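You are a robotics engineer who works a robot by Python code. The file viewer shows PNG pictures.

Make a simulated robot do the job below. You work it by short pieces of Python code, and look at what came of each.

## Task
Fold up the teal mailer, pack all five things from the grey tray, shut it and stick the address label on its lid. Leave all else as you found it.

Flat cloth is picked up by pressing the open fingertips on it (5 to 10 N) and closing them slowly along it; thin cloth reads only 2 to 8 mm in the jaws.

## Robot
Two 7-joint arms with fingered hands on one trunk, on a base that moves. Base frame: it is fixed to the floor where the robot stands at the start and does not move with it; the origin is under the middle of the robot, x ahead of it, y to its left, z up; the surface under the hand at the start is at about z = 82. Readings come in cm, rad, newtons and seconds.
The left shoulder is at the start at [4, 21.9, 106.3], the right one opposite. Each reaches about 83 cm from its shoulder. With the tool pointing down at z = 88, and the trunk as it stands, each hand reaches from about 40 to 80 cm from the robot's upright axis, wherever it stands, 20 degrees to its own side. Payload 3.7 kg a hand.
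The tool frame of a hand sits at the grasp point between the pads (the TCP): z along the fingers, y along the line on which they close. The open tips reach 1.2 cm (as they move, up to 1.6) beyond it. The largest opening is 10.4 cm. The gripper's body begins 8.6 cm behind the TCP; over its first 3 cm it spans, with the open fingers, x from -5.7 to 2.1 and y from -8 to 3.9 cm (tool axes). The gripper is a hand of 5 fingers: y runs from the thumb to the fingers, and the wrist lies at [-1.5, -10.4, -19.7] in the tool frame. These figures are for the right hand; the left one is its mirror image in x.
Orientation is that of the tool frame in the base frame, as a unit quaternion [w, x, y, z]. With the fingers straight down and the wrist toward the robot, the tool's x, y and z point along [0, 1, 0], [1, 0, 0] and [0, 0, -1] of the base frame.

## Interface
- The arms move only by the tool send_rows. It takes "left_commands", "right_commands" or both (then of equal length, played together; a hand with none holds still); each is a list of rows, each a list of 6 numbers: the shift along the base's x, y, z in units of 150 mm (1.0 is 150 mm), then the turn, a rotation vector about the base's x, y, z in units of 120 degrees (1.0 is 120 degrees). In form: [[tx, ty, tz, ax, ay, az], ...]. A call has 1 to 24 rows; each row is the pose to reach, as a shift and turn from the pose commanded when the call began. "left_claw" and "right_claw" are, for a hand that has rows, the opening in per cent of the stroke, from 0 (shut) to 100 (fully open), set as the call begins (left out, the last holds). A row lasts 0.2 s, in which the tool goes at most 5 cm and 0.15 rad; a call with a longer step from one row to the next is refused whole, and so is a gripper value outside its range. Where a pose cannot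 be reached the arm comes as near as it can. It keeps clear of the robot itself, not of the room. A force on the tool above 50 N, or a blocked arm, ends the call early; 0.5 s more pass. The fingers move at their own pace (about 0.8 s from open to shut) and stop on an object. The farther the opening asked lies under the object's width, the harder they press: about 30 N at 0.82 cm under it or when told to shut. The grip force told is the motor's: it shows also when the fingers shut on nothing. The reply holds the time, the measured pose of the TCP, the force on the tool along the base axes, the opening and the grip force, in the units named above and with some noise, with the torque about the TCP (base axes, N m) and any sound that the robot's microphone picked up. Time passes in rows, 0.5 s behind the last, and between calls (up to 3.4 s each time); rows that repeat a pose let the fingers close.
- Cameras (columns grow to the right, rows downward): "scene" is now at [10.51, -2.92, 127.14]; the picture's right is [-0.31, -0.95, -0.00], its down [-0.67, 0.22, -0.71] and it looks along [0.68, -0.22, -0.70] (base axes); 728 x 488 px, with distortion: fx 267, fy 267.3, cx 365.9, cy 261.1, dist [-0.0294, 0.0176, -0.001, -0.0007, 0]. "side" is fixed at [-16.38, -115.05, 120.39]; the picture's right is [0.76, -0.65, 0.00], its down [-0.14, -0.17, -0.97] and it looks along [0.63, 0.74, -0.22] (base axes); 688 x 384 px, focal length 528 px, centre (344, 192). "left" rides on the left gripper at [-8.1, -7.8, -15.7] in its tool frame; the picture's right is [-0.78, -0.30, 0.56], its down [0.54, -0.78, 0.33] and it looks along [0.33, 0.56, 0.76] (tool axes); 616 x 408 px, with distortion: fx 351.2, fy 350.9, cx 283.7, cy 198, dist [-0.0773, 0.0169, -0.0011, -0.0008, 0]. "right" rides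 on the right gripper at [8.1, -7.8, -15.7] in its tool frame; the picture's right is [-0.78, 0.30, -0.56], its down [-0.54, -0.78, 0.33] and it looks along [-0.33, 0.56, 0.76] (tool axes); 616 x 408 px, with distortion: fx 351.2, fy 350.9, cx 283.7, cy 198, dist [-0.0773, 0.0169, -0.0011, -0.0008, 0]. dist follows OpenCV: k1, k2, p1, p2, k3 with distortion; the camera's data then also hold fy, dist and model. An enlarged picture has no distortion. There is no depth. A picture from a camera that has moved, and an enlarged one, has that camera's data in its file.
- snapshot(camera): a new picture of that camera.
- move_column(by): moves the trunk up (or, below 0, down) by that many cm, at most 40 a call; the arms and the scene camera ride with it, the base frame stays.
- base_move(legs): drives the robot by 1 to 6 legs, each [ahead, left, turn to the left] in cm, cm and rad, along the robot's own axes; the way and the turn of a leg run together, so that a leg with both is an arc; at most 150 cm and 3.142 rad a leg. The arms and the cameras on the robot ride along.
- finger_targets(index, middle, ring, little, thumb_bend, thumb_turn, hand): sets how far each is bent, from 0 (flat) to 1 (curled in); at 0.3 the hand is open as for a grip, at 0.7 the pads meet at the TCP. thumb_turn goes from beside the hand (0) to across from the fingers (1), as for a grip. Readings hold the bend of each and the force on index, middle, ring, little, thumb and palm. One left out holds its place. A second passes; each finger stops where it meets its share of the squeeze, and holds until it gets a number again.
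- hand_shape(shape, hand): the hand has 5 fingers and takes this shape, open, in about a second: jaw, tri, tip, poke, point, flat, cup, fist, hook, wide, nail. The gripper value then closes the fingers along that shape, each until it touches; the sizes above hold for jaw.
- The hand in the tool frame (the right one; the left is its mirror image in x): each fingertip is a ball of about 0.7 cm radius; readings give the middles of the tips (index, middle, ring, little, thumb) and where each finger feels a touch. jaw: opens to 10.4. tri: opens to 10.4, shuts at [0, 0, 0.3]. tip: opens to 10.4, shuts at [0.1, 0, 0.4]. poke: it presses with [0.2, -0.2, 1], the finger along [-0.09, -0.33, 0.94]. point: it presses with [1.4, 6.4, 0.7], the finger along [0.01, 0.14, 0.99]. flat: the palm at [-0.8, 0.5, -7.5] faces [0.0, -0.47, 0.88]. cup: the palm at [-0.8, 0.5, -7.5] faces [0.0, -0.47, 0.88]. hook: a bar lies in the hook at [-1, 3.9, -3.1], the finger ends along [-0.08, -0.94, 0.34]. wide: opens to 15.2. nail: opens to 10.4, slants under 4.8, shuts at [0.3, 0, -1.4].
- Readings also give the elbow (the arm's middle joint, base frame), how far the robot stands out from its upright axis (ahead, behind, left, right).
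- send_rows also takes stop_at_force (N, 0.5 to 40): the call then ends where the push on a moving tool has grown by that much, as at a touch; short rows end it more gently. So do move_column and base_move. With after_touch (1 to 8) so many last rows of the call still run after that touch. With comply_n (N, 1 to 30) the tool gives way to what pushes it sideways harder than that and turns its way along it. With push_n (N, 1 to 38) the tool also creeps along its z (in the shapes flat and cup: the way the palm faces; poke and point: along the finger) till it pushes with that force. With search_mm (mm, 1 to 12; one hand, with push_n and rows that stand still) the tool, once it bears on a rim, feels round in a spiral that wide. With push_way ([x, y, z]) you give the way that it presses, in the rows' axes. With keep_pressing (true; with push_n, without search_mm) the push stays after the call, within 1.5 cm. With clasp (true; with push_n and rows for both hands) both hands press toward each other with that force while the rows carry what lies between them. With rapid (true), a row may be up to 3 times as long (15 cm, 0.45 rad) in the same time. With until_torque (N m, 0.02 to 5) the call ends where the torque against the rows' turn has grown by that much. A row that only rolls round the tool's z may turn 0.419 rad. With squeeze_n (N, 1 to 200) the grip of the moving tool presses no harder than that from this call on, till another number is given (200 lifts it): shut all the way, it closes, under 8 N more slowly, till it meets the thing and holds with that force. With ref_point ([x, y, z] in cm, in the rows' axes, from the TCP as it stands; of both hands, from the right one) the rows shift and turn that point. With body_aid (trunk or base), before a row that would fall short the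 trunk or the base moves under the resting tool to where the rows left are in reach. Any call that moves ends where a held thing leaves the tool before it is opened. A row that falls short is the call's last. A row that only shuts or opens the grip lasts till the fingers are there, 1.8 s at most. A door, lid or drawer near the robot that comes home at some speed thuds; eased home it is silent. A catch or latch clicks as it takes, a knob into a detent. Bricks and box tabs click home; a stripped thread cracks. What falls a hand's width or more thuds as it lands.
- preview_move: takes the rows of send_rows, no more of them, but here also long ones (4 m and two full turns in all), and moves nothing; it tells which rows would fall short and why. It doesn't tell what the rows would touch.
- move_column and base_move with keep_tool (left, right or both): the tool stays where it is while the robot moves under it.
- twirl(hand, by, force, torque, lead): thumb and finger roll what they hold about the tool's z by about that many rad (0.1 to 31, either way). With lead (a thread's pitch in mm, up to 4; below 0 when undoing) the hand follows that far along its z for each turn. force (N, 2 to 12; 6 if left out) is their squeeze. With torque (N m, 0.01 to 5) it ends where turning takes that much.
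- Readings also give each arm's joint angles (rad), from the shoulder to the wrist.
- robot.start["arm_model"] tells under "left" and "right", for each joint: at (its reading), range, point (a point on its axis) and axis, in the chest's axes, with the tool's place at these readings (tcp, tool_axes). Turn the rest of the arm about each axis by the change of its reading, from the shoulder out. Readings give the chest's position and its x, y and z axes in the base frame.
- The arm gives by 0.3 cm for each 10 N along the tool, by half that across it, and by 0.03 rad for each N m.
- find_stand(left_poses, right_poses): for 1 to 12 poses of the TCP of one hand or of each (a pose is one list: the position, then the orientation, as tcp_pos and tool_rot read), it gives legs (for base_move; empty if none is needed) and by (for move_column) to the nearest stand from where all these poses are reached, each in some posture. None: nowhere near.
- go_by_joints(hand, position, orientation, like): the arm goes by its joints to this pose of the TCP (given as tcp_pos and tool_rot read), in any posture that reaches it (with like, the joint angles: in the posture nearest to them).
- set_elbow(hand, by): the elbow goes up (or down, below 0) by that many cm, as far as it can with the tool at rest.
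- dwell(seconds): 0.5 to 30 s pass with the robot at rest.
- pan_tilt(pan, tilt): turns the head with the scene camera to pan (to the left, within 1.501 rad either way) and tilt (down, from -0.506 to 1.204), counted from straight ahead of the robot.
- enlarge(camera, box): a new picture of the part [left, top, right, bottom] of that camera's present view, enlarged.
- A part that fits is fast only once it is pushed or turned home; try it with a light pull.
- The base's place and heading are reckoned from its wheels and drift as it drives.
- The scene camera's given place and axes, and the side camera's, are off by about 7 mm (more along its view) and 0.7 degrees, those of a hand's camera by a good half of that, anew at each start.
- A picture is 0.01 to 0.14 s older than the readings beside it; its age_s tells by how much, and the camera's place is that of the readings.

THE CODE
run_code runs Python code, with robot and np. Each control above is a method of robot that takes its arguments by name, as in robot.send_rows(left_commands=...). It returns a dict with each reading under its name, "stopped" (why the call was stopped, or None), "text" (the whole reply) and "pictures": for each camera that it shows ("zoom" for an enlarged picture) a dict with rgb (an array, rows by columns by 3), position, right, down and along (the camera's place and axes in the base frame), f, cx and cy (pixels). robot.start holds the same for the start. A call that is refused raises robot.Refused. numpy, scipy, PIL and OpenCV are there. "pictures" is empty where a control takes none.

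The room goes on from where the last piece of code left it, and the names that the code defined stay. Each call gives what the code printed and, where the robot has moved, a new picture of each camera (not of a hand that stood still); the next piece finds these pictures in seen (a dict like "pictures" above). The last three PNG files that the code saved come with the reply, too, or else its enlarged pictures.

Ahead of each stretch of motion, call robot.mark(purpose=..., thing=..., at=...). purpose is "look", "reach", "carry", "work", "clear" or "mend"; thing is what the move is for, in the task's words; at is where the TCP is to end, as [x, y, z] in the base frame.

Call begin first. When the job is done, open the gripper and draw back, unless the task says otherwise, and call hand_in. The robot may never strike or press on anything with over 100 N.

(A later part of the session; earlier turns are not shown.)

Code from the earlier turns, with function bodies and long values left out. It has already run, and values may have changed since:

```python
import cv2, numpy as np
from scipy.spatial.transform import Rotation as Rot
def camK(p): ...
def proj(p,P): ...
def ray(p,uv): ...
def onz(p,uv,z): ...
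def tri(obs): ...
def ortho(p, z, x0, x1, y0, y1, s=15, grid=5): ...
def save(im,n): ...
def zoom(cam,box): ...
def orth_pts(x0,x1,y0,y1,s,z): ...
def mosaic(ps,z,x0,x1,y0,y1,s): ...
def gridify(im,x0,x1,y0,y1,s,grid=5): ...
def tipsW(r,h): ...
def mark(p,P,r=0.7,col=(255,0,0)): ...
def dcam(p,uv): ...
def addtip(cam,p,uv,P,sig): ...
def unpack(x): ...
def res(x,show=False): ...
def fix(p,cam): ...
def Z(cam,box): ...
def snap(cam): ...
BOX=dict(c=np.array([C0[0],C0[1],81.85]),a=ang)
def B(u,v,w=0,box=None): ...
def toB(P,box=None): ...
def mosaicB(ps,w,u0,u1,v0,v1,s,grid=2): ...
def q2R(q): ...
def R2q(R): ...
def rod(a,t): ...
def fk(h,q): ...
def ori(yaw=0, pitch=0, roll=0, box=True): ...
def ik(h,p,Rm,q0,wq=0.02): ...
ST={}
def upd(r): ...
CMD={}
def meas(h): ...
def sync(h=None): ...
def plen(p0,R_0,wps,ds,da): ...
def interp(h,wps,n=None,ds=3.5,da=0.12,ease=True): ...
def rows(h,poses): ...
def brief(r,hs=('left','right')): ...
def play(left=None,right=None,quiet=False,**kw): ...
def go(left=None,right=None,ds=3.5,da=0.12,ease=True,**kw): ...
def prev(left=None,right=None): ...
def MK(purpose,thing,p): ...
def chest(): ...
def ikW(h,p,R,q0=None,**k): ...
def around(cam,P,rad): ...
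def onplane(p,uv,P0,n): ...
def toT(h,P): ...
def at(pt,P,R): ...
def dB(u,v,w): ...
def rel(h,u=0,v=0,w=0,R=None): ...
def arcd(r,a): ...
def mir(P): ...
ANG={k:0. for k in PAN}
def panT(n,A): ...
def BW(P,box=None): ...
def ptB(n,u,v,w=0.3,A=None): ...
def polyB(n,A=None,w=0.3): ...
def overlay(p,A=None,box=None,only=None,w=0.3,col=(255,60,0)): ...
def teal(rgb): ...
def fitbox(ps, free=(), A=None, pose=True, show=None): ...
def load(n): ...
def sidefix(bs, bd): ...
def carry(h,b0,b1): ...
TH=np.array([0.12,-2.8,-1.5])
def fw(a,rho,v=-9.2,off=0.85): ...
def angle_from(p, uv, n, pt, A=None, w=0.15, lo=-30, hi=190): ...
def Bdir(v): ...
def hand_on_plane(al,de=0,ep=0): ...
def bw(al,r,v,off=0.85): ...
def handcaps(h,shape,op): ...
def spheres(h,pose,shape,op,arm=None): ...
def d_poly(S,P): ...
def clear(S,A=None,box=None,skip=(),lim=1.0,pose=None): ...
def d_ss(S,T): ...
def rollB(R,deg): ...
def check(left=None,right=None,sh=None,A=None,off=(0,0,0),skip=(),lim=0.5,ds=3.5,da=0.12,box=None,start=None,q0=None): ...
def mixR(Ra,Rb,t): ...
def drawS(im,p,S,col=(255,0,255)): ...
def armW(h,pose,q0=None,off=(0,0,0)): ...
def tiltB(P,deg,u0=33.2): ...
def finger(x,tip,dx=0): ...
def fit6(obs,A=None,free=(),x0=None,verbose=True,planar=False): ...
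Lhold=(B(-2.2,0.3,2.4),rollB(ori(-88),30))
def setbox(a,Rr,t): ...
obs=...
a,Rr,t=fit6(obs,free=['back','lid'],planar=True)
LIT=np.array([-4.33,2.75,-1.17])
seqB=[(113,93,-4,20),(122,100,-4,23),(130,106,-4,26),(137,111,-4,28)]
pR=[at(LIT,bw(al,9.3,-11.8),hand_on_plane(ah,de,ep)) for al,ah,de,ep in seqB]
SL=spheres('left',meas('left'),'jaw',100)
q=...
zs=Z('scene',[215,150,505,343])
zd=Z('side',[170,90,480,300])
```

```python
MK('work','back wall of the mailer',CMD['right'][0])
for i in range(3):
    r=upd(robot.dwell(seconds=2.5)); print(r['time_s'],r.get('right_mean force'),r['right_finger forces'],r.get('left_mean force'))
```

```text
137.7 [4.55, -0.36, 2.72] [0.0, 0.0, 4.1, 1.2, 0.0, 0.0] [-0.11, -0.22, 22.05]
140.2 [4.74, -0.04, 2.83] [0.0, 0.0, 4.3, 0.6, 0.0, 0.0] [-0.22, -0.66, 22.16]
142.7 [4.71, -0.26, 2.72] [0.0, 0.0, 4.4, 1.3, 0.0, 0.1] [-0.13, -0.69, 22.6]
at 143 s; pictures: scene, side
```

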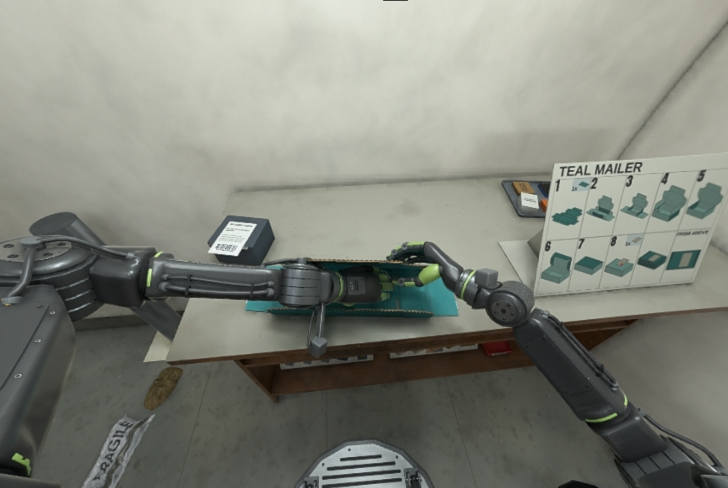

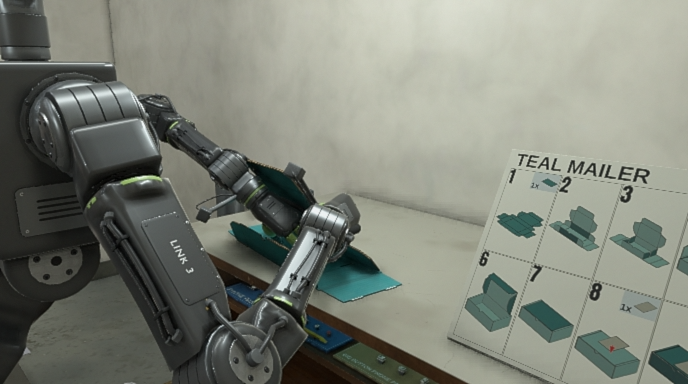

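```python
seqB=[(118,97,-4,21),(100,83,-4,15),(82,68,-2,8),(68,57,0,3),(60,52,2,2)]
pR=[at(LIT,bw(al,9.4,-11.8),hand_on_plane(ah,de,ep)) for al,ah,de,ep in seqB]
MK('clear','back wall of the mailer',pR[-1][0])
r=go(right=pR,ds=2.0,da=0.13)
ANG.update(back=66,lid=0)
zs=Z('scene',[215,130,505,323]); save(overlay(zs),'a.png'); zd=Z('side',[170,90,480,300]); save(overlay(zd),'b.png')
```

```text
t 146.5 stopped: None
  right B [ 13.16 -10.39  12.75] err [ 0.07 -0.01 -0.16] rot 0.012 F [0.7, 0.3, -0.3] T [-0.02, 0.0, 0.01] w 3.42 ff [0.1, 0.0, 0.0, 0.0, 0.0, 0.0]
  > left_still pressing with: 22
  > left_touch: [[-1.01, 6.26, 0.75], -, -, -, [-0.22, -6.67, 0.72]]
  > right joints allow a turn about the tool's z of: [1.396, -1.745]
at 148 s; pictures: scene, right, left, side, a.png, b.png
```

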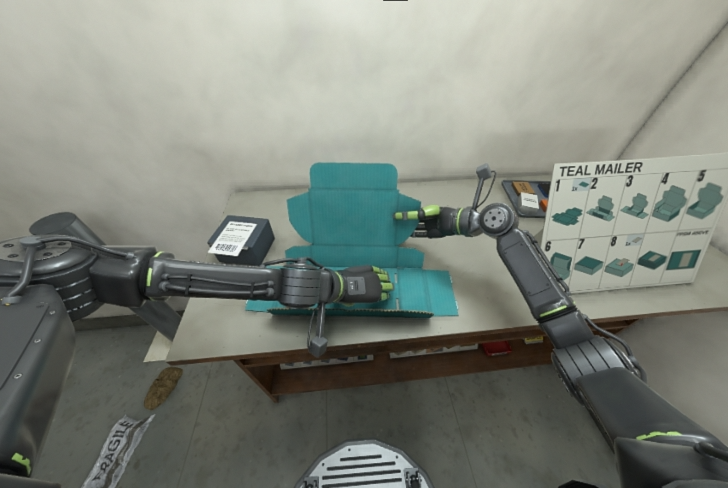

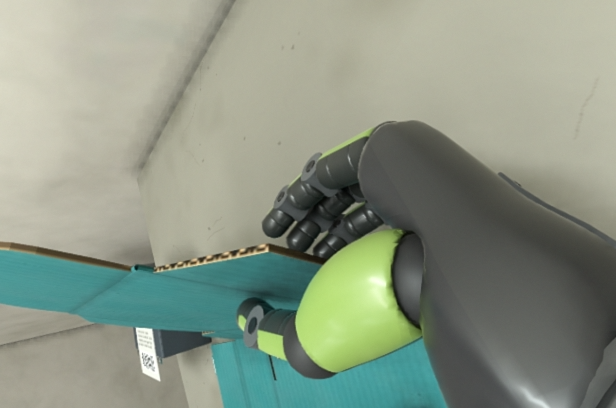

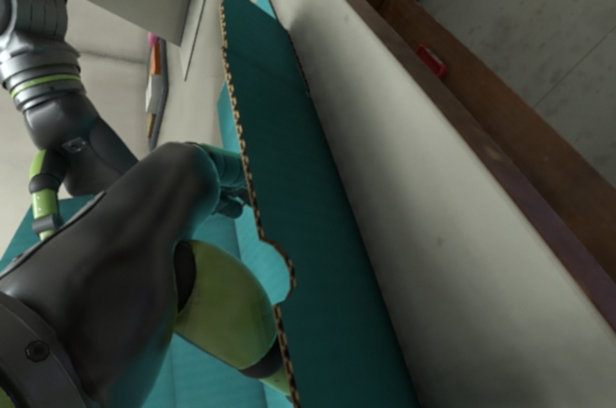

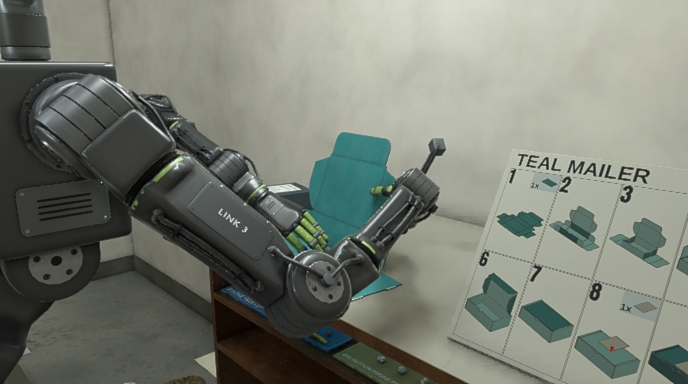

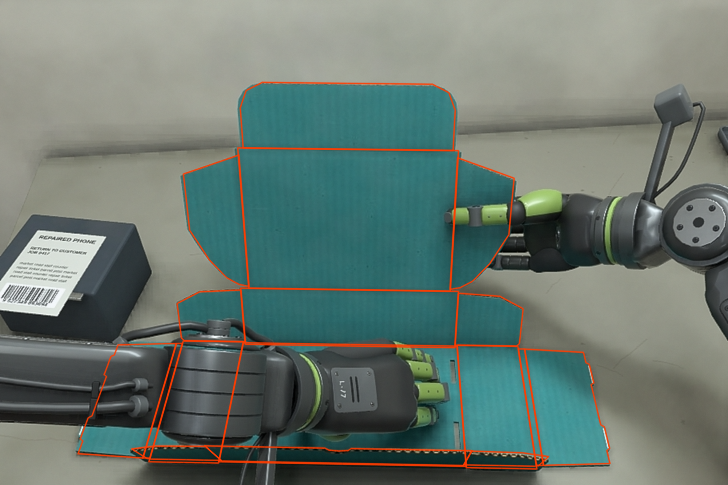

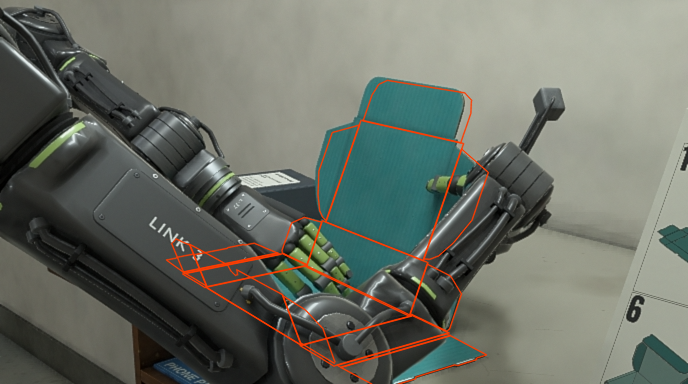

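```python
ANG.update(back=67.5)
sc=Z('scene',[150,290,660,385]); save(sc['rgb'],'a.png'); print(sc['rgb'].shape)
def edge_fit(p):
    xs=np.arange(28,38,0.05); out=[]
    for y in np.arange(-70,5,3.):
        uv=proj(p,np.c_[xs,np.full_like(xs,y),np.full_like(xs,81.85)]).astype(np.float32)
        g=cv2.remap(p['rgb'],uv[None,:,0],uv[None,:,1],cv2.INTER_LINEAR)[0].astype(float); s=g[:,1]
        d=s[6:]-s[:-6]; i=d.argmax()
        if d[i]>30 and g[max(0,i-3),0]>g[max(0,i-3),1]: out.append((y,xs[i+3]))
    out=np.array(out); k=np.polyfit(out[:,0],out[:,1],1)
    for _ in range(2): m=np.abs(np.polyval(k,out[:,0])-out[:,1])<0.25; k=np.polyfit(out[m,0],out[m,1],1)
    print('edge x at y=-29: %.2f, yaw %.2f, n=%d'%(np.polyval(k,-29),-np.degrees(np.arctan(k[0])),m.sum())); return k
KE=edge_fit(sc)
Rn=CMD['right'][1]; Re=ori(40,5)
pR=[rel('right',0.5,-5.2,-0.5,Rn*Rot.from_euler('x',-0.25)),(B(9,-21,12),mixR(Rn,Re,0.55)),(B(4,-23.5,9),Re)]
Rl=ori(-87+7.7)
pL=[(B(-2.2,-1.5,3.2),rollB(ori(-85),20)),(B(-3.5,2.5,2.5),Rl),(B(-5.2,3.3,1.7),Rl)]
check(pL,pR,sh={'left':('jaw',100),'right':('jaw',32)},lim=0.8); prev(left=pL,right=pR)
```

```text
(485, 728, 3)
edge x at y=-29: 33.23, yaw 1.51, n=23
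rows 20 margins {'left': 0.57, 'right': 0.61} {('left', 'base'): (-0.0, (-0.0, -6.0, 0.0), 0), ('left', 'card'): (34.4, 0), ('left', 'table'): (0.3, 0), ('right', 'dR'): (0.1, (-0.0, -2.0, 0.0), 1), ('right', 'card'): (4.6, 9), ('right', 'table'): (6.1, 0), 'LR': (11.6, 0), ('left', 'front'): (0.2, (-0.0, -6.0, 0.0), 19)}
every row is in reach
left fingertips at the last pose, as now bent (base frame): [[42.1, -30.6, 82.0], [43.8, -30.7, 81.9], [45.5, -30.6, 82.3], [47.0, -30.3, 84.2], [41.8, -18.9, 82.4]]
right fingertips at the last pose, as now bent (base frame): [[50.4, -51.0, 90.6], [51.4, -52.4, 90.7], [52.4, -53.8, 91.0], [53.3, -55.0, 92.2], [46.8, -54.2, 90.3]]
at 152 s; pictures: scene, side, a.png
```

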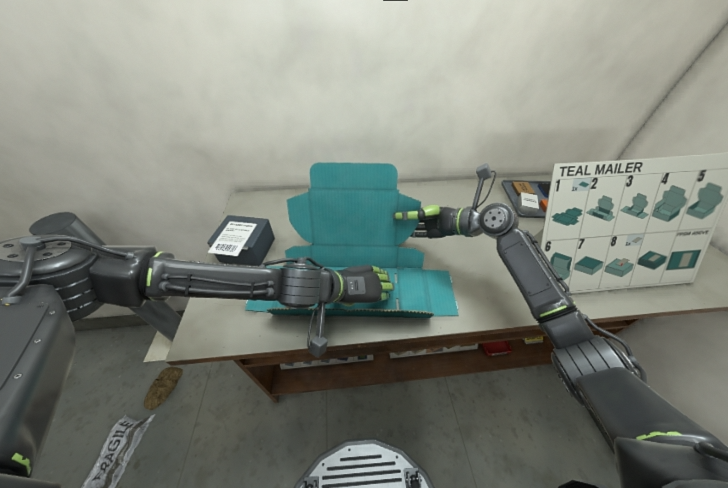

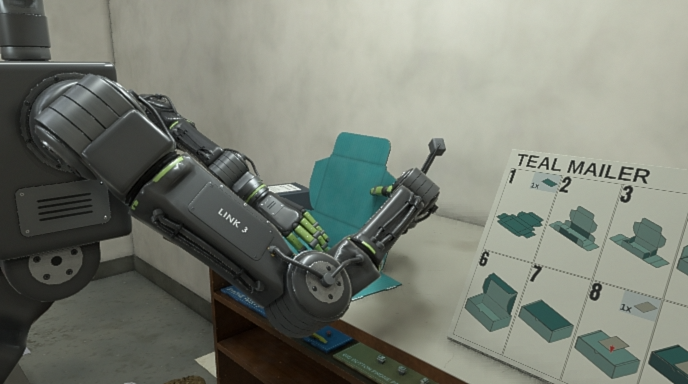

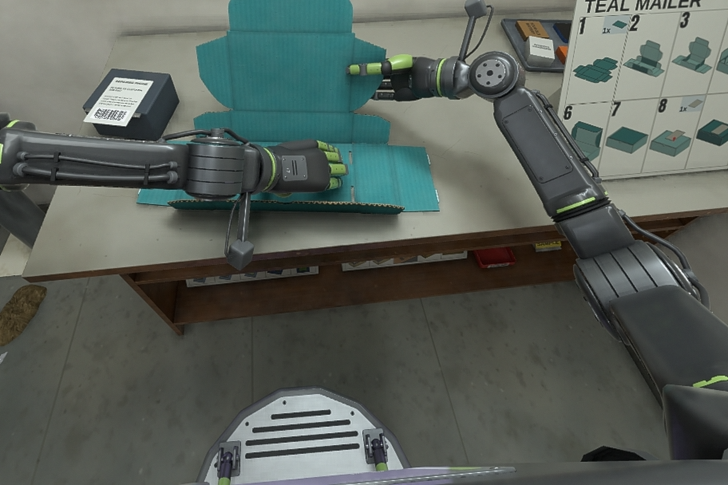

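```python
import re,ast
def truecmd(h):
    t=robot.preview_move(**{h+'_commands':[[0,0,0,0,0,0]]})['text']
    m=re.search(h+r' fingertips at the last pose[^\[]*(\[\[.*?\]\])',t); T=np.array(ast.literal_eval(m.group(1)))
    p,R=meas(h); d=(T-tipsW(ST,h)).mean(0); CMD[h]=(p+d,R); return d
upd(robot.dwell(seconds=0.5))
print(truecmd('left'),truecmd('right'))
Rn=CMD['right'][1]
pR=[rel('right',0.3,-6.3,0),(B(9,-21,12),mixR(Rn,Re,0.55)),(B(3,-23.5,9),Re)]
Rl=ori(-87+7.2)
pL=[(B(-2.2,-1.5,3.0),rollB(ori(-85),22)),(B(-3.3,2.5,2.5),Rl),(B(-5.1,3.3,1.75),Rl)]
MK('reach','front wall and ears of the mailer',pL[-1][0])
go(pL,pR)
upd(robot.hand_shape(shape='nail',hand='right'))
T=tipsW(ST,'left'); print(toB(T[[0,4]]))
# where the fingertips must end: the base's centre 3.8 cm inside the table's edge
xt=33.23+3.8-6.35; back=T[[0,4],0].mean()-xt+0.0; print('back',back)
MK('carry','teal mailer to the table edge',CMD['left'][0]-[back,0,0])
r=upd(robot.base_move(legs=[[-float(back),0,0]])); sync(); brief(r)
BOX.update(c=np.array([37.0,-28.6,81.85]),a=np.radians(1))
zs=Z('scene',[215,130,505,323]); b,a=fitbox([zs]); save(overlay(zs,a,b),'a.png')
```

```text
[-0.02  0.4  -1.27] [ 0.12 -0.08  0.15]
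t 160.0 stopped: None
  left B [-5.14  3.28  1.85] err [-0.04 -0.02  0.1 ] rot 0.017 F [-0.6, 1.4, 0.7] T [0.0, -0.02, 0.01] w 10.32 ff [0.1, 0.1, 0.0, 0.0, 0.1, 0.0]
  right B [  3.06 -23.5    8.86] err [ 0.06 -0.   -0.14] rot 0.006 F [0.8, 0.2, -0.4] T [0.0, 0.01, 0.0] w 3.42 ff [0.1, 0.0, 0.0, 0.0, 0.0, 0.0]
  > left joints allow a turn about the tool's z of: [2.618, -0.175]
  > right joints allow a turn about the tool's z of: [2.618, -3.142]
[[-4.85 -2.17  1.39]
 [-6.06  9.11  1.7 ]]
back 11.253107207449773
t 166.0 stopped: None
  left B [-16.55   2.34   1.81] err [0. 0. 0.] rot 0.000 F [0.0, -1.2, 0.4] T [-0.01, 0.02, 0.01] w 10.33 ff [0.1, 0.0, 0.0, 0.0, 0.1, 0.0]
  right B [ -8.55 -24.48   8.78] err [0. 0. 0.] rot 0.000 F [0.5, -0.3, -0.4] T [0.0, 0.0, 0.0] w 10.35 ff [0.1, 0.0, 0.1, 0.1, 0.0, 0.1]
shift [0.22 0.77 0.  ] yaw 0.67 {} cost 7106 3357
at 166 s; pictures: scene, right, left, side, a.png
```

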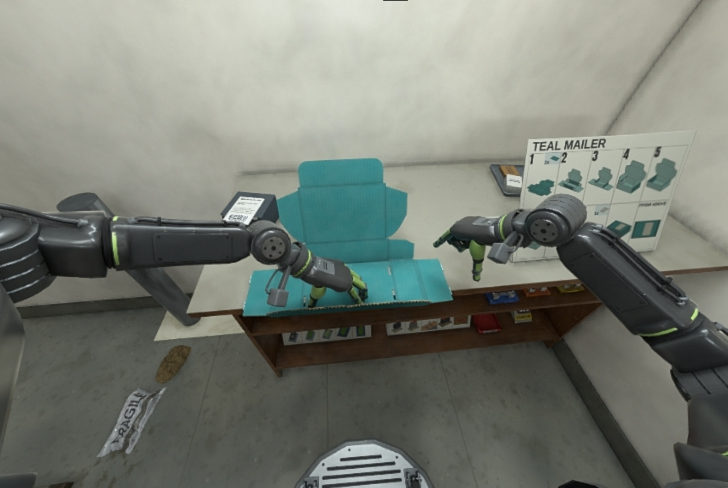

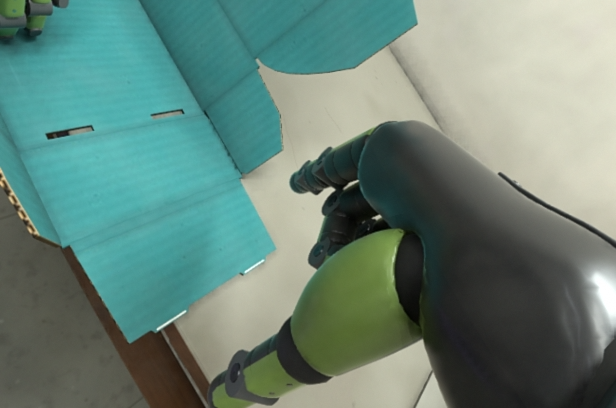

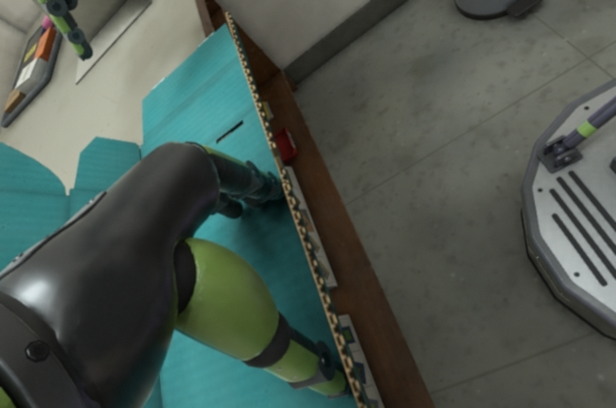

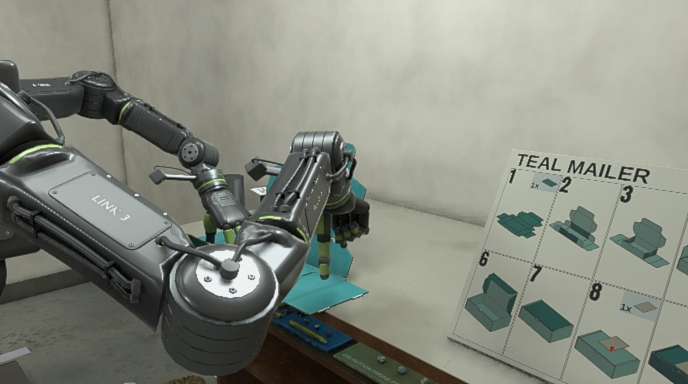

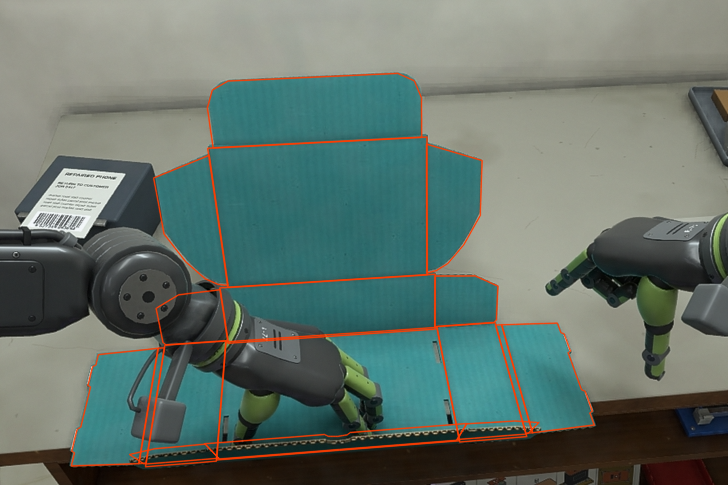

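```python
BOX.update(b); zr=snap('right'); zl=snap('left')
b,a=fitbox([zs,zr],free=['back','lid']); BOX.update(b); ANG.update(a)
print(angle_from(zl,(303,232),'front',[(-13.44,0),(-13.44,5)]), angle_from(zr,(15,205),'front',[(-13.44,0),(-13.44,-5)]))
save(overlay(zr),'a.png'); save(overlay(zl),'b.png')
KE=edge_fit(Z('scene',[150,230,660,385]))
IDX=np.array([0.05,5.8,0.25]); THO=np.array([0.03,-5.95,0.2])
def earpt(n,phi,along=5.2,r=3.1,off=0.85,A=None):
    s=1 if n[-1]=='L' else -1; f=1 if n[1]=='b' else -1
    return BW(ptB(n,f*(7.15+r),s*(11.05+along),0.15-off,dict(ANG if A is None else A,**{n:phi})))[0]
Lhold=(B(0.3,3.6,1.15),ori(-88)); SL=spheres('left',Lhold,'jaw',100)
q=None
for phi,yaw,pit in [(-22,40,5),(0,40,5),(30,40,5),(60,40,5),(90,38,5),(115,32,5),(135,28,5)]:
    ps=at(IDX,earpt('ebR',phi),ori(yaw,pit)); q,mg,P=armW('right',ps,q); S=spheres('right',ps,'nail',100,P)
    print(phi,mg,toB(earpt('ebR',phi)),clear(S,dict(ANG,ebR=max(phi,0)),pose=ps,lim=0.8),'LR',d_ss(S,SL),clear(SL,dict(ANG,ebR=max(phi,0)),skip=['base']))
for phi,yaw,pit in [(-22,0,25),(0,0,25),(30,0,25),(60,0,25),(90,0,27),(115,0,28),(135,-3,28)]:
    ps=at(THO,earpt('efR',phi),ori(yaw,pit)); q,mg,P=armW('right',ps,q); S=spheres('right',ps,'nail',100,P)
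    print(phi,mg,toB(earpt('efR',phi)),clear(S,dict(ANG,ebR=70,efR=max(phi,0)),pose=ps,lim=0.8),'LR',d_ss(S,SL),clear(SL,dict(ANG,efR=max(phi,0)),skip=['base']))
```

```text
shift [-0.14  0.09  0.  ] yaw 0.50 {'back': np.float64(63.9), 'lid': np.float64(2.1)} cost 10921 10324
[(68.8, 0.01)] [(69.8, 0.01)]
Traceback (most recent call last):
  File "code63", line 6, in <module>
    KE=edge_fit(Z('scene',[150,230,660,385]))
  File "code61", line 12, in edge_fit
    for _ in range(2): m=np.abs(np.polyval(k,out[:,0])-out[:,1])<0.25; k=np.polyfit(out[m,0],out[m,1],1)
                                                                         ~~~~~~~~~~^^^^^^^^^^^^^^^^^^^^^
TypeError: expected non-empty vector for x
at 166 s; pictures: a.png, b.png
```

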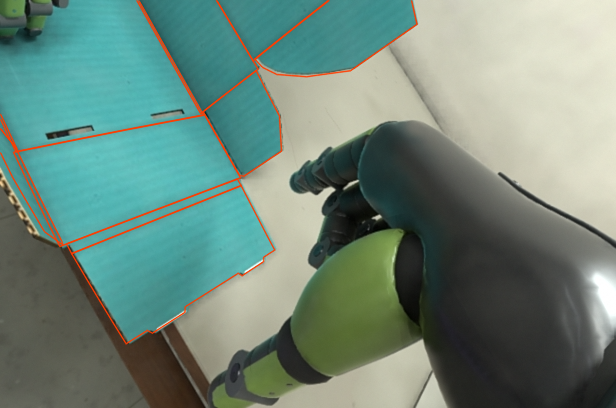

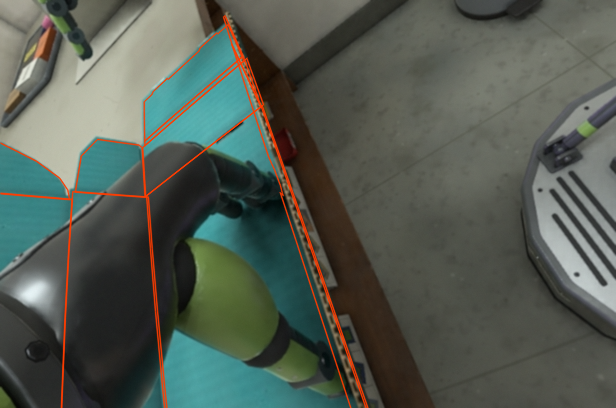

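```python
ANG.update(back=65,lid=1,front=69)
print('table edge',toB(onz(zr,[(173,324),(210,383)],81.85)))
IDX=np.array([0.05,5.8,0.25]); THO=np.array([0.03,-5.95,0.2])
def earpt(n,phi,along=5.2,r=3.1,off=0.85,A=None):
    s=1 if n[-1]=='L' else -1; f=1 if n[1]=='b' else -1
    return BW(ptB(n,f*(7.15+r),s*(11.05+along),0.15-off,dict(ANG if A is None else A,**{n:phi})))[0]
Lhold=(B(0.3,3.6,1.15),ori(-88)); SL=spheres('left',Lhold,'jaw',100)
q=None
for phi,yaw,pit in [(-22,40,5),(0,40,5),(30,40,5),(60,40,5),(90,38,5),(115,32,5),(135,28,5)]:
    ps=at(IDX,earpt('ebR',phi),ori(yaw,pit)); q,mg,P=armW('right',ps,q); S=spheres('right',ps,'nail',100,P)
    print(phi,mg,toB(earpt('ebR',phi)),clear(S,dict(ANG,ebR=max(phi,0)),pose=ps,lim=0.8),'LR',d_ss(S,SL),clear(SL,dict(ANG,ebR=max(phi,0)),skip=['base']))
for phi,yaw,pit in [(-22,0,25),(0,0,25),(30,0,25),(60,0,25),(90,0,27),(115,0,28),(135,-3,28)]:
    ps=at(THO,earpt('efR',phi),ori(yaw,pit)); q,mg,P=armW('right',ps,q); S=spheres('right',ps,'nail',100,P)
    print(phi,mg,toB(earpt('efR',phi)),clear(S,dict(ANG,ebR=70,efR=max(phi,0)),pose=ps,lim=0.8),'LR',d_ss(S,SL),clear(SL,dict(ANG,efR=max(phi,0)),skip=['base']))
```

```text
table edge [[ -3.52 -25.03   0.  ]
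 [ -3.31 -29.48   0.  ]]
-22 0.92 [ 10.94 -15.55   1.8 ] {'ebR': (-0.8, (0.0, 5.0, -3.0)), 'iR': (-0.3, (-0.0, -6.0, 0.0)), 'card': 16.5, 'table': -0.0} LR 13.2 {'oL': (1.0,), 'card': 41.3, 'table': 0.0}
0 0.88 [  9.23 -16.25   2.6 ] {'ebR': (-0.9, (0.0, 5.0, -1.0)), 'iR': (0.5, (-0.0, -6.0, 0.0)), 'card': 17.3, 'table': 0.8} LR 13.3 {'oL': (1.0,), 'card': 41.3, 'table': 0.0}
30 0.76 [  6.77 -15.98   3.75] {'ebR': (-0.8, (0.0, 5.0, -1.0)), 'card': 19.1, 'table': 1.9} LR 12.5 {'oL': (1.0,), 'card': 41.3, 'table': 0.0}
60 0.65 [  4.76 -14.39   4.68] {'ebR': (-0.5, (0.0, 5.0, -2.0)), 'card': 21.6, 'table': 2.9} LR 10.9 {'oL': (1.0,), 'card': 41.3, 'table': 0.0}
90 0.57 [  3.75 -11.9    5.16] {'ebR': (-0.1, (0.0, 6.0, 0.0)), 'card': 24.7, 'table': 4.4} LR 8.6 {'oL': (1.0,), 'card': 41.3, 'table': 0.0}
115 0.53 [ 3.86 -9.62  5.1 ] {'ebR': (-0.1, (0.0, 6.0, 0.0)), 'card': 27.6, 'table': 4.3} LR 6.4 {'oL': (1.0,), 'card': 41.3, 'table': 0.0}
135 0.54 [ 4.58 -7.97  4.77] {'ebR': (-0.1, (0.0, 6.0, 0.0)), 'card': 27.8, 'table': 4.0} LR 4.7 {'oL': (1.0,), 'card': 41.3, 'table': 0.0}
-22 0.16 [-10.82 -15.55   2.06] {'card': 26.5, 'table': 6.3} LR 13.0 {'oL': (1.0,), 'card': 41.3, 'table': 0.0}
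0 0.2 [ -9.05 -16.25   2.74] {'efR': (-0.2, (-0.0, -6.0, -2.0)), 'card': 25.4, 'table': 6.9} LR 13.8 {'oL': (1.0,), 'card': 41.3, 'table': 0.0}
30 0.27 [ -6.52 -15.98   3.71] {'efR': (-0.2, (-0.0, -6.0, -2.0)), 'card': 24.9, 'table': 7.9} LR 13.6 {'oL': (1.0,), 'card': 41.3, 'table': 0.0}
60 0.34 [ -4.45 -14.39   4.51] {'efR': (-0.2, (-0.0, -6.0, -2.0)), 'card': 26.0, 'table': 3.7} LR 11.8 {'oL': (1.0,), 'card': 41.3, 'table': 0.0}
90 0.38 [ -3.41 -11.9    4.91] {'efR': (-0.1, (0.0, -6.0, -1.0)), 'card': 28.3, 'table': 4.1} LR 9.3 {'oL': (1.0,), 'card': 41.3, 'table': 0.0}
115 0.39 [-3.53 -9.62  4.86] {'efR': (-0.1, (-0.0, -6.0, -2.0)), 'card': 30.5, 'table': 4.0} LR 7.3 {'oL': (1.0,), 'card': 41.3, 'table': 0.0}
135 0.4 [-4.27 -7.97  4.58] {'efR': (-0.2, (-0.0, -6.0, -2.0)), 'card': 31.2, 'table': 3.8} LR 6.2 {'oL': (1.0,), 'card': 41.3, 'table': 0.0}
at 166 s; pictures: none, as the robot has not moved
```

```python
def press(h,n,k=4):
    MK('work','hold the mailer down',CMD[h][0]-[0,0,0.5])
    return play(**{h:[CMD[h]]*k},push_n=n,push_way=[0,0,-1],keep_pressing=True,quiet=True)
pR=[at(IDX,B(12.0,-20.2,5),ori(40,2)),at(IDX,B(11.9,-18.5,3.5),ori(40,2)),at(IDX,B(11.7,-16.4,3.3),ori(40,2))]
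pL=[(B(-2,3.6,2.1),ori(-88)),(B(0.3,3.6,1.6),ori(-88))]
check(pL,pR,lim=0.6)
MK('reach','back right ear of the mailer',pR[-1][0])
go(pL,pR,ds=2,quiet=True)
press('left',16); print(ST['left_ft_force'],ST['left_finger forces'])
pR=[at(IDX,earpt('ebR',phi,5.2,r_,off),ori(yaw,pit)) for phi,r_,off,yaw,pit in [(0,3.7,1.3,40,2),(25,3.3,1.3,40,3),(50,3.1,1.2,40,4),(75,3.0,1.0,40,5),(100,3.0,0.85,36,5),(118,3.0,0.85,32,5)]]
MK('work','back right ear of the mailer',pR[-1][0])
go(right=pR,ds=1.5)
pR=[at(IDX,earpt('ebR',phi,5.2,3.0),ori(yaw,5)) for phi,yaw in [(128,30),(138,28),(146,26)]]
r=go(right=pR,ds=0.5,ease=False,stop_at_force=2.5)
print(toB(tipsW(ST,'right')[0]))
ANG['ebR']=135
zs=around('scene',B(2,-10,4),14); save(overlay(zs),'a.png'); save(overlay(snap('right')),'b.png')
```

```text
rows 5 margins {'left': 0.6, 'right': 0.65} {('left', 'base'): (0.2, (1.0, 6.0, 0.0), 4), ('left', 'card'): (41.2, 0), ('left', 'table'): (0.5, 4), ('right', 'card'): (14.1, 2), ('right', 'table'): (2.1, 4), 'LR': (14.4, 4)}
[-2.3, 2.0, 14.3] [0.0, 12.7, 0.0, 0.0, 1.3, 0.0]
t 172.2 stopped: None
  right B [ -0.89 -12.56   4.81] err [ 0.11 -0.08  0.09] rot 0.004 F [-0.4, -0.9, 1.0] T [-0.01, -0.05, -0.04] w 9.78 ff [0.6, 0.0, 0.0, 0.1, 0.0, 0.0]
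  > left_still pressing with: 16
  > left_touch: [-, [0.83, 6.3, 1.09], -, -, [0.0, -5.94, 0.81]]
  > right_touch: [[0.38, 6.61, 0.68], -, -, -, -]
  > right joints allow a turn about the tool's z of: [1.222, -3.316]
t 174.8 stopped: None
  right B [-0.18 -9.83  4.24] err [-0.13 -0.03  0.1 ] rot 0.004 F [0.6, -0.1, 0.1] T [-0.02, 0.0, -0.02] w 9.68 ff [0.4, 0.0, 0.0, 0.1, 0.1, 0.0]
  > left_still pressing with: 16
  > left_touch: [-, [0.8, 6.25, 1.13], -, -, [-0.34, -6.36, 0.81]]
  > right_touch: [[0.4, 5.61, 1.08], -, -, -, -]
  > right joints allow a turn about the tool's z of: [1.396, -3.316]
[ 4.3  -7.68  4.21]
at 176 s; pictures: scene, right, left, side, a.png, b.png
```

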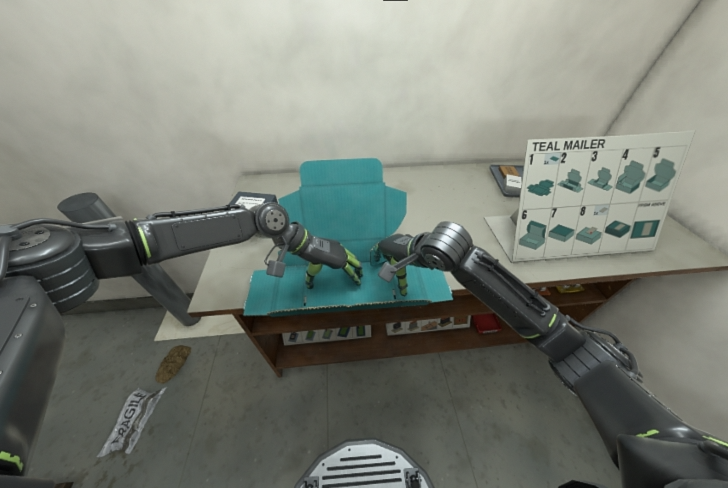

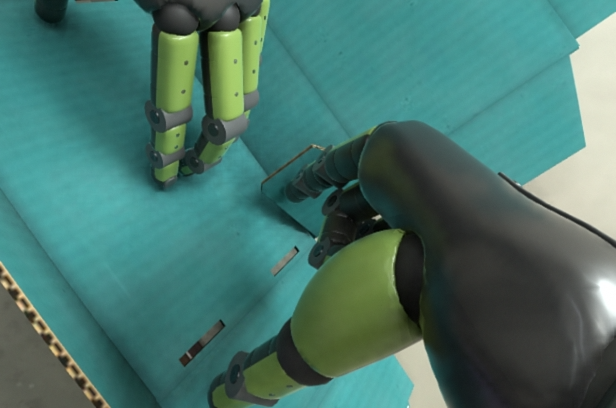

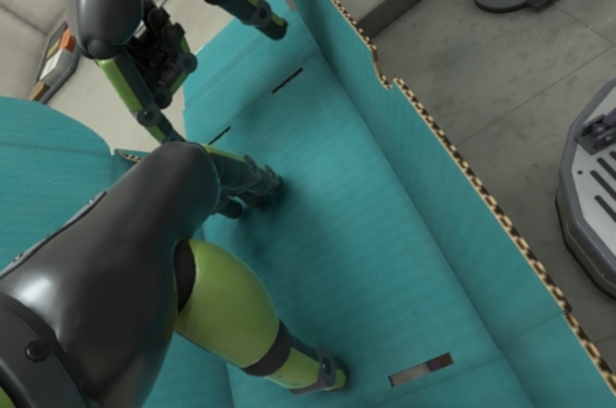

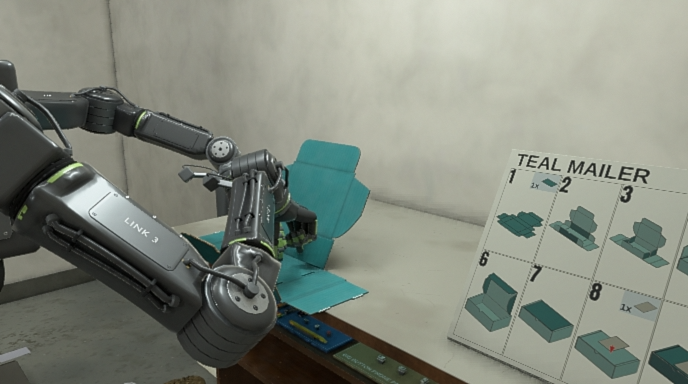

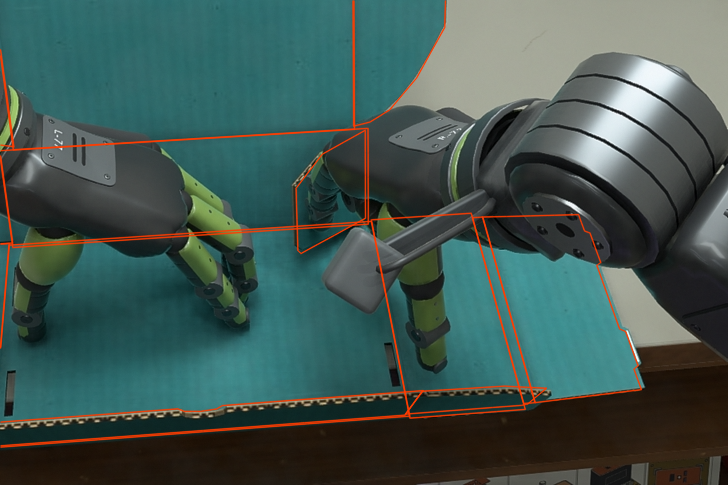

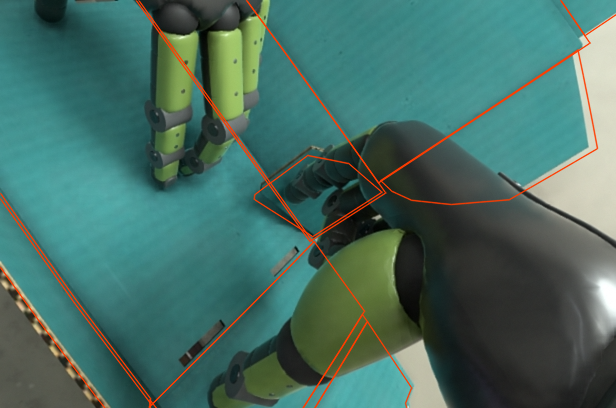

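```python
pR=[at(IDX,earpt('ebR',phi,5.2,2.9),ori(yaw,5)) for phi,yaw in [(154,24),(162,22),(170,20)]]
check(None,pR,A=dict(ANG,ebR=175),lim=0.5,ds=0.5)
MK('work','back right ear of the mailer',pR[-1][0])
r=go(right=pR,ds=0.6,ease=False,stop_at_force=2.5)
print(toB(tipsW(ST,'right')[0]))
save(snap('right')['rgb'],'a.png')
pR=[at(IDX,earpt('ebR',phi,5.2,3.0),ori(yaw,5)) for phi,yaw in [(150,24),(125,30),(100,34),(75,36),(60,34)]]
MK('clear','back right ear of the mailer',pR[-1][0])
go(right=pR,ds=2.2)
ANG['ebR']=85
zs=around('scene',B(2,-10,4),14); save(overlay(zs),'b.png'); save(overlay(snap('right')),'c.png')
```

```text
rows 6 margins {'left': 0.74, 'right': 0.56} {('right', 'card'): (26.6, 5), ('right', 'table'): (1.7, 5), 'LR': (3.4, 5)}
t 178.2 stopped: None
  right B [ 1.24 -8.2   3.23] err [-0.13 -0.09 -0.03] rot 0.004 F [-0.2, -0.8, -0.2] T [0.04, -0.02, -0.01] w 9.18 ff [0.6, 0.0, 0.0, 0.1, 0.1, 0.0]
  > left_still pressing with: 16
  > left_touch: [-, [0.85, 6.23, 1.12], -, -, [-0.48, -6.34, 0.84]]
  > right_touch: [[0.38, 5.65, 0.91], -, -, -, -]
  > right joints allow a turn about the tool's z of: [1.396, -3.316]
[ 5.92 -6.46  3.22]
t 181.1 stopped: None
  right B [  0.01 -17.59   4.5 ] err [0.06 0.08 0.16] rot 0.006 F [0.7, 0.7, 0.1] T [0.01, -0.01, 0.03] w 9.52 ff [0.0, 0.0, 0.0, 0.0, 0.0, 0.0]
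  > left_still pressing with: 16
  > left_touch: [-, [0.76, 6.11, 1.16], -, -, [-0.36, -6.37, 0.84]]
  > right joints allow a turn about the tool's z of: [1.396, -3.142]
at 182 s; pictures: scene, right, side, a.png, b.png, c.png
```

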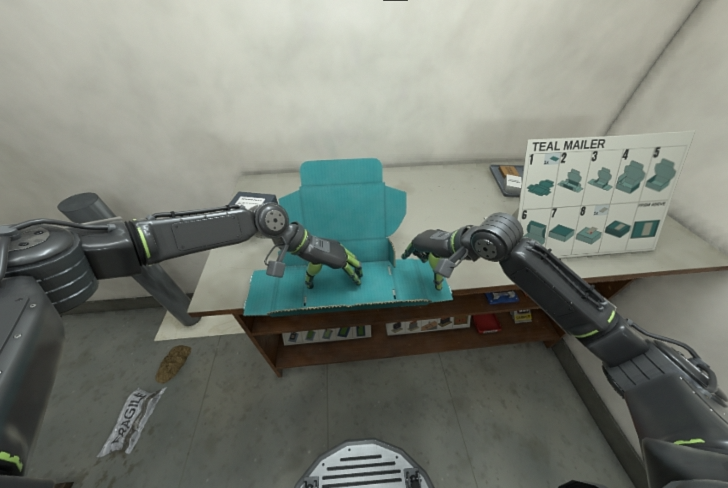

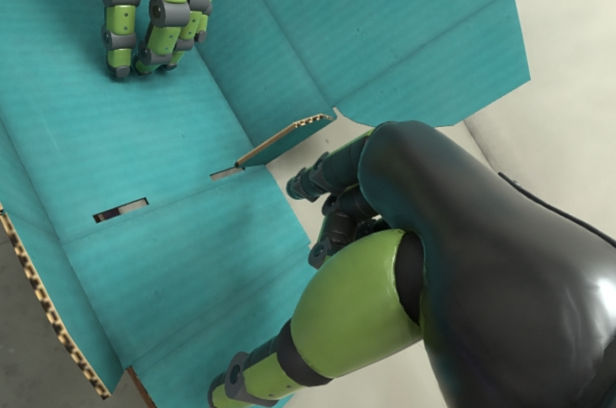

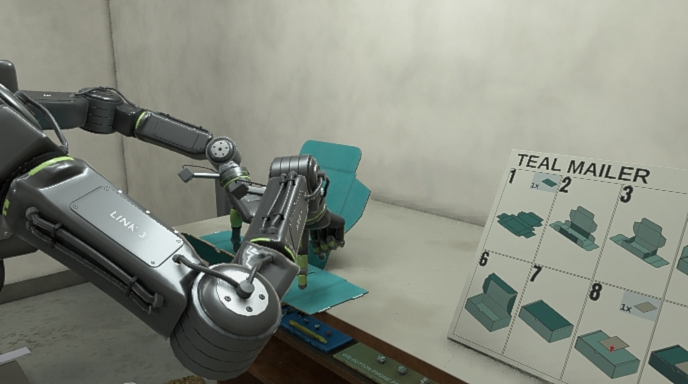

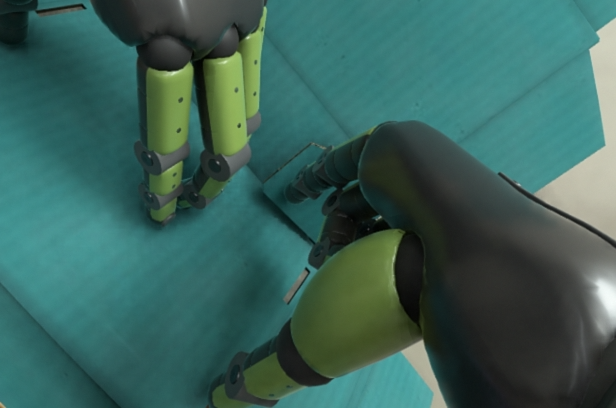

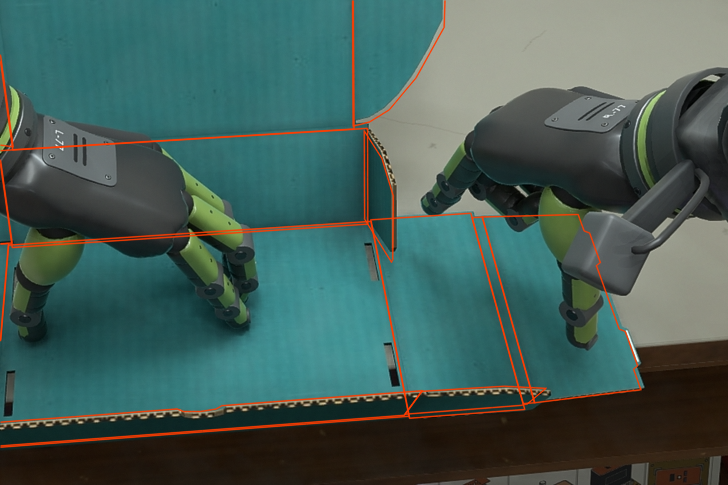

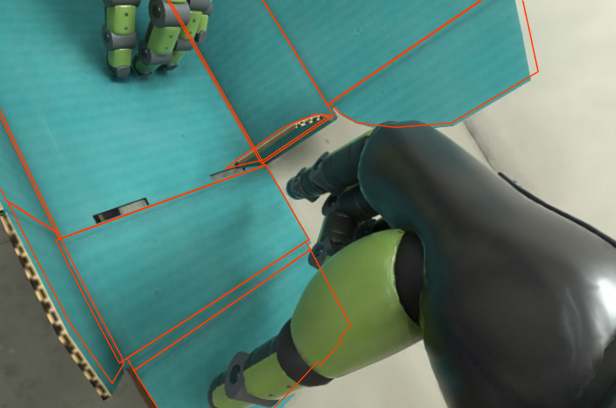

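```python
ANG.update(ebR=84,front=68)
pA=[at(THO,B(-8.5,-20.6,4.6),ori(22,14)),at(THO,B(-11.5,-19.2,3.8),ori(10,22)),at(THO,B(-11.3,-16.4,3.3),ori(8,25))]
spec=[(0,3.6,1.0,8,25),(25,3.3,1.0,8,25),(50,3.1,0.95,6,26),(75,3.0,0.9,3,28),(100,3.0,0.85,0,30),(125,3.0,0.85,-3,30),(148,2.9,0.85,-5,30),(167,2.9,0.85,-6,30)]
pB=[at(THO,earpt('efR',phi,5.2,r_,off),ori(yaw,pit)) for phi,r_,off,yaw,pit in spec]
qq=check(None,pA,lim=0.6,ds=2)
SL=spheres('left',meas('left'),'jaw',100); q=qq['right']
for s_,ps in zip(spec,pB):
    q,mg,P=armW('right',ps,q); S=spheres('right',ps,'nail',100,P); print(s_[0],mg,clear(S,dict(ANG,efR=s_[0]),pose=ps,lim=0.8),'LR',d_ss(S,SL))
prev(right=pA+pB)
```

```text
rows 7 margins {'left': 0.74, 'right': 0.12} {('right', 'card'): (22.8, 0), ('right', 'table'): (4.5, 0), 'LR': (12.2, 0)}
0 0.19 {'efR': (-0.1, (0.0, -6.0, -1.0)), 'card': 26.2, 'table': 7.3} LR 12.4
25 0.25 {'efR': (-0.1, (0.0, -6.0, -1.0)), 'card': 25.6, 'table': 7.9} LR 12.2
50 0.31 {'efR': (-0.1, (-0.0, -6.0, 0.0)), 'card': 26.0, 'table': 3.5} LR 11.9
75 0.34 {'efR': (-0.1, (-0.0, -6.0, 0.0)), 'card': 27.3, 'table': 3.9} LR 10.4
100 0.37 {'efR': (-0.1, (-0.0, -6.0, -2.0)), 'card': 29.3, 'table': 4.1} LR 8.3
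125 0.39 {'efR': (-0.2, (-0.0, -6.0, -2.0)), 'card': 31.3, 'table': 3.9} LR 6.5
148 0.39 {'efR': (-0.2, (0.0, -6.0, -2.0)), 'card': 33.0, 'table': 3.3} LR 5.6
167 0.38 {'efR': (-0.2, (0.0, -6.0, -2.0)), 'card': 34.1, 'table': 8.6} LR 5.7
every row is in reach
right fingertips at the last pose, as now bent (base frame): [[40.7, -34.9, 91.0], [33.0, -35.2, 92.5], [32.2, -36.7, 93.0], [31.7, -37.8, 93.5], [30.8, -34.1, 85.5]]
at 185 s; pictures: scene, side
```

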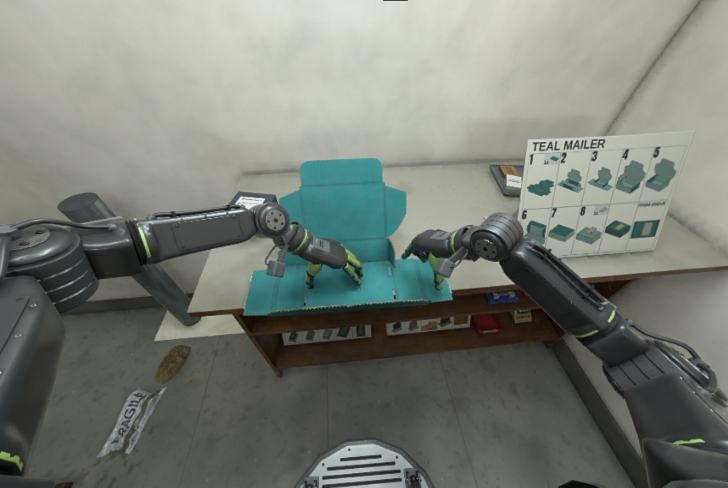

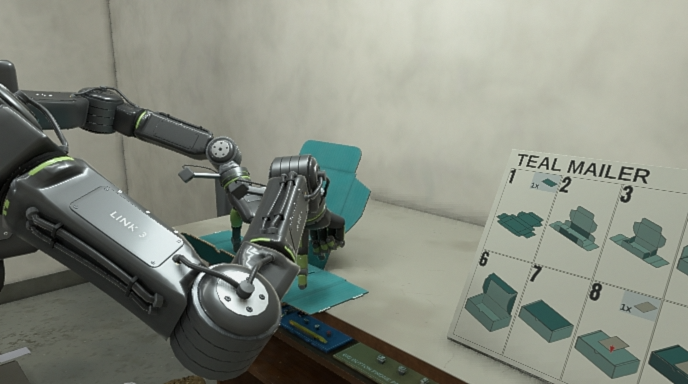

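```python
MK('reach','front right ear of the mailer',pA[-1][0])
go(right=pA,ds=2.5,quiet=True)
MK('work','front right ear of the mailer',pB[-1][0])
go(right=pB,ds=1.7)
save(snap('left')['rgb'],'a.png')
pC=[at(THO,earpt('efR',phi,5.2,3.0),ori(yaw,pit)) for phi,yaw,pit in [(145,-4,30),(115,0,30),(85,4,29),(62,10,28)]]
Rk=ori(78,28)
pC+=[(B(-1,-18.5,8),ori(40,28)),at(TH,B(-5.5,-26.6,2.5),Rk)]
MK('clear','front right ear of the mailer',pC[3][0])
go(right=pC[:4],ds=2.5,quiet=True)
ANG['efR']=84
MK('reach','right side flap of the mailer',pC[-1][0])
check(None,pC[4:],lim=0.6)
go(right=pC[4:],ds=3,right_claw=40)
zs=around('scene',B(0,-14,3),14); save(overlay(zs),'b.png'); save(overlay(snap('right')),'c.png')
```

```text
t 190.6 stopped: None
  right B [-1.31 -6.86  6.72] err [ 0.05 -0.13 -0.02] rot 0.002 F [-0.4, 0.4, -0.3] T [-0.02, -0.01, 0.01] w 9.19 ff [0.1, 0.1, 0.0, 0.0, 0.3, 0.0]
  > left_still pressing with: 16
  > left_touch: [-, [0.87, 6.27, 1.15], -, -, [-0.29, -6.13, 0.86]]
  > right_touch: [-, -, -, -, [0.44, -6.71, -0.15]]
  > right joints allow a turn about the tool's z of: [0.698, -5.236]
rows 11 margins {'left': 0.74, 'right': 0.32} {('right', 'card'): (11.8, 10), ('right', 'table'): (2.3, 6), 'LR': (11.0, 0)}
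t 196.7 stopped: None
  right B [ -4.58 -23.83   2.31] err [ 0.14 -0.31 -0.18] rot 0.008 F [-0.5, -0.4, -0.3] T [0.01, 0.0, 0.02] w 4.15 ff [0.0, 0.0, 0.0, 0.1, 0.0, 0.1]
  > left_still pressing with: 16
  > left_touch: [-, [0.85, 6.21, 1.09], -, -, [-0.31, -6.27, 0.81]]
  > right joints allow a turn about the tool's z of: [0.698, -2.094]
at 198 s; pictures: scene, right, side, a.png, b.png, c.png
```

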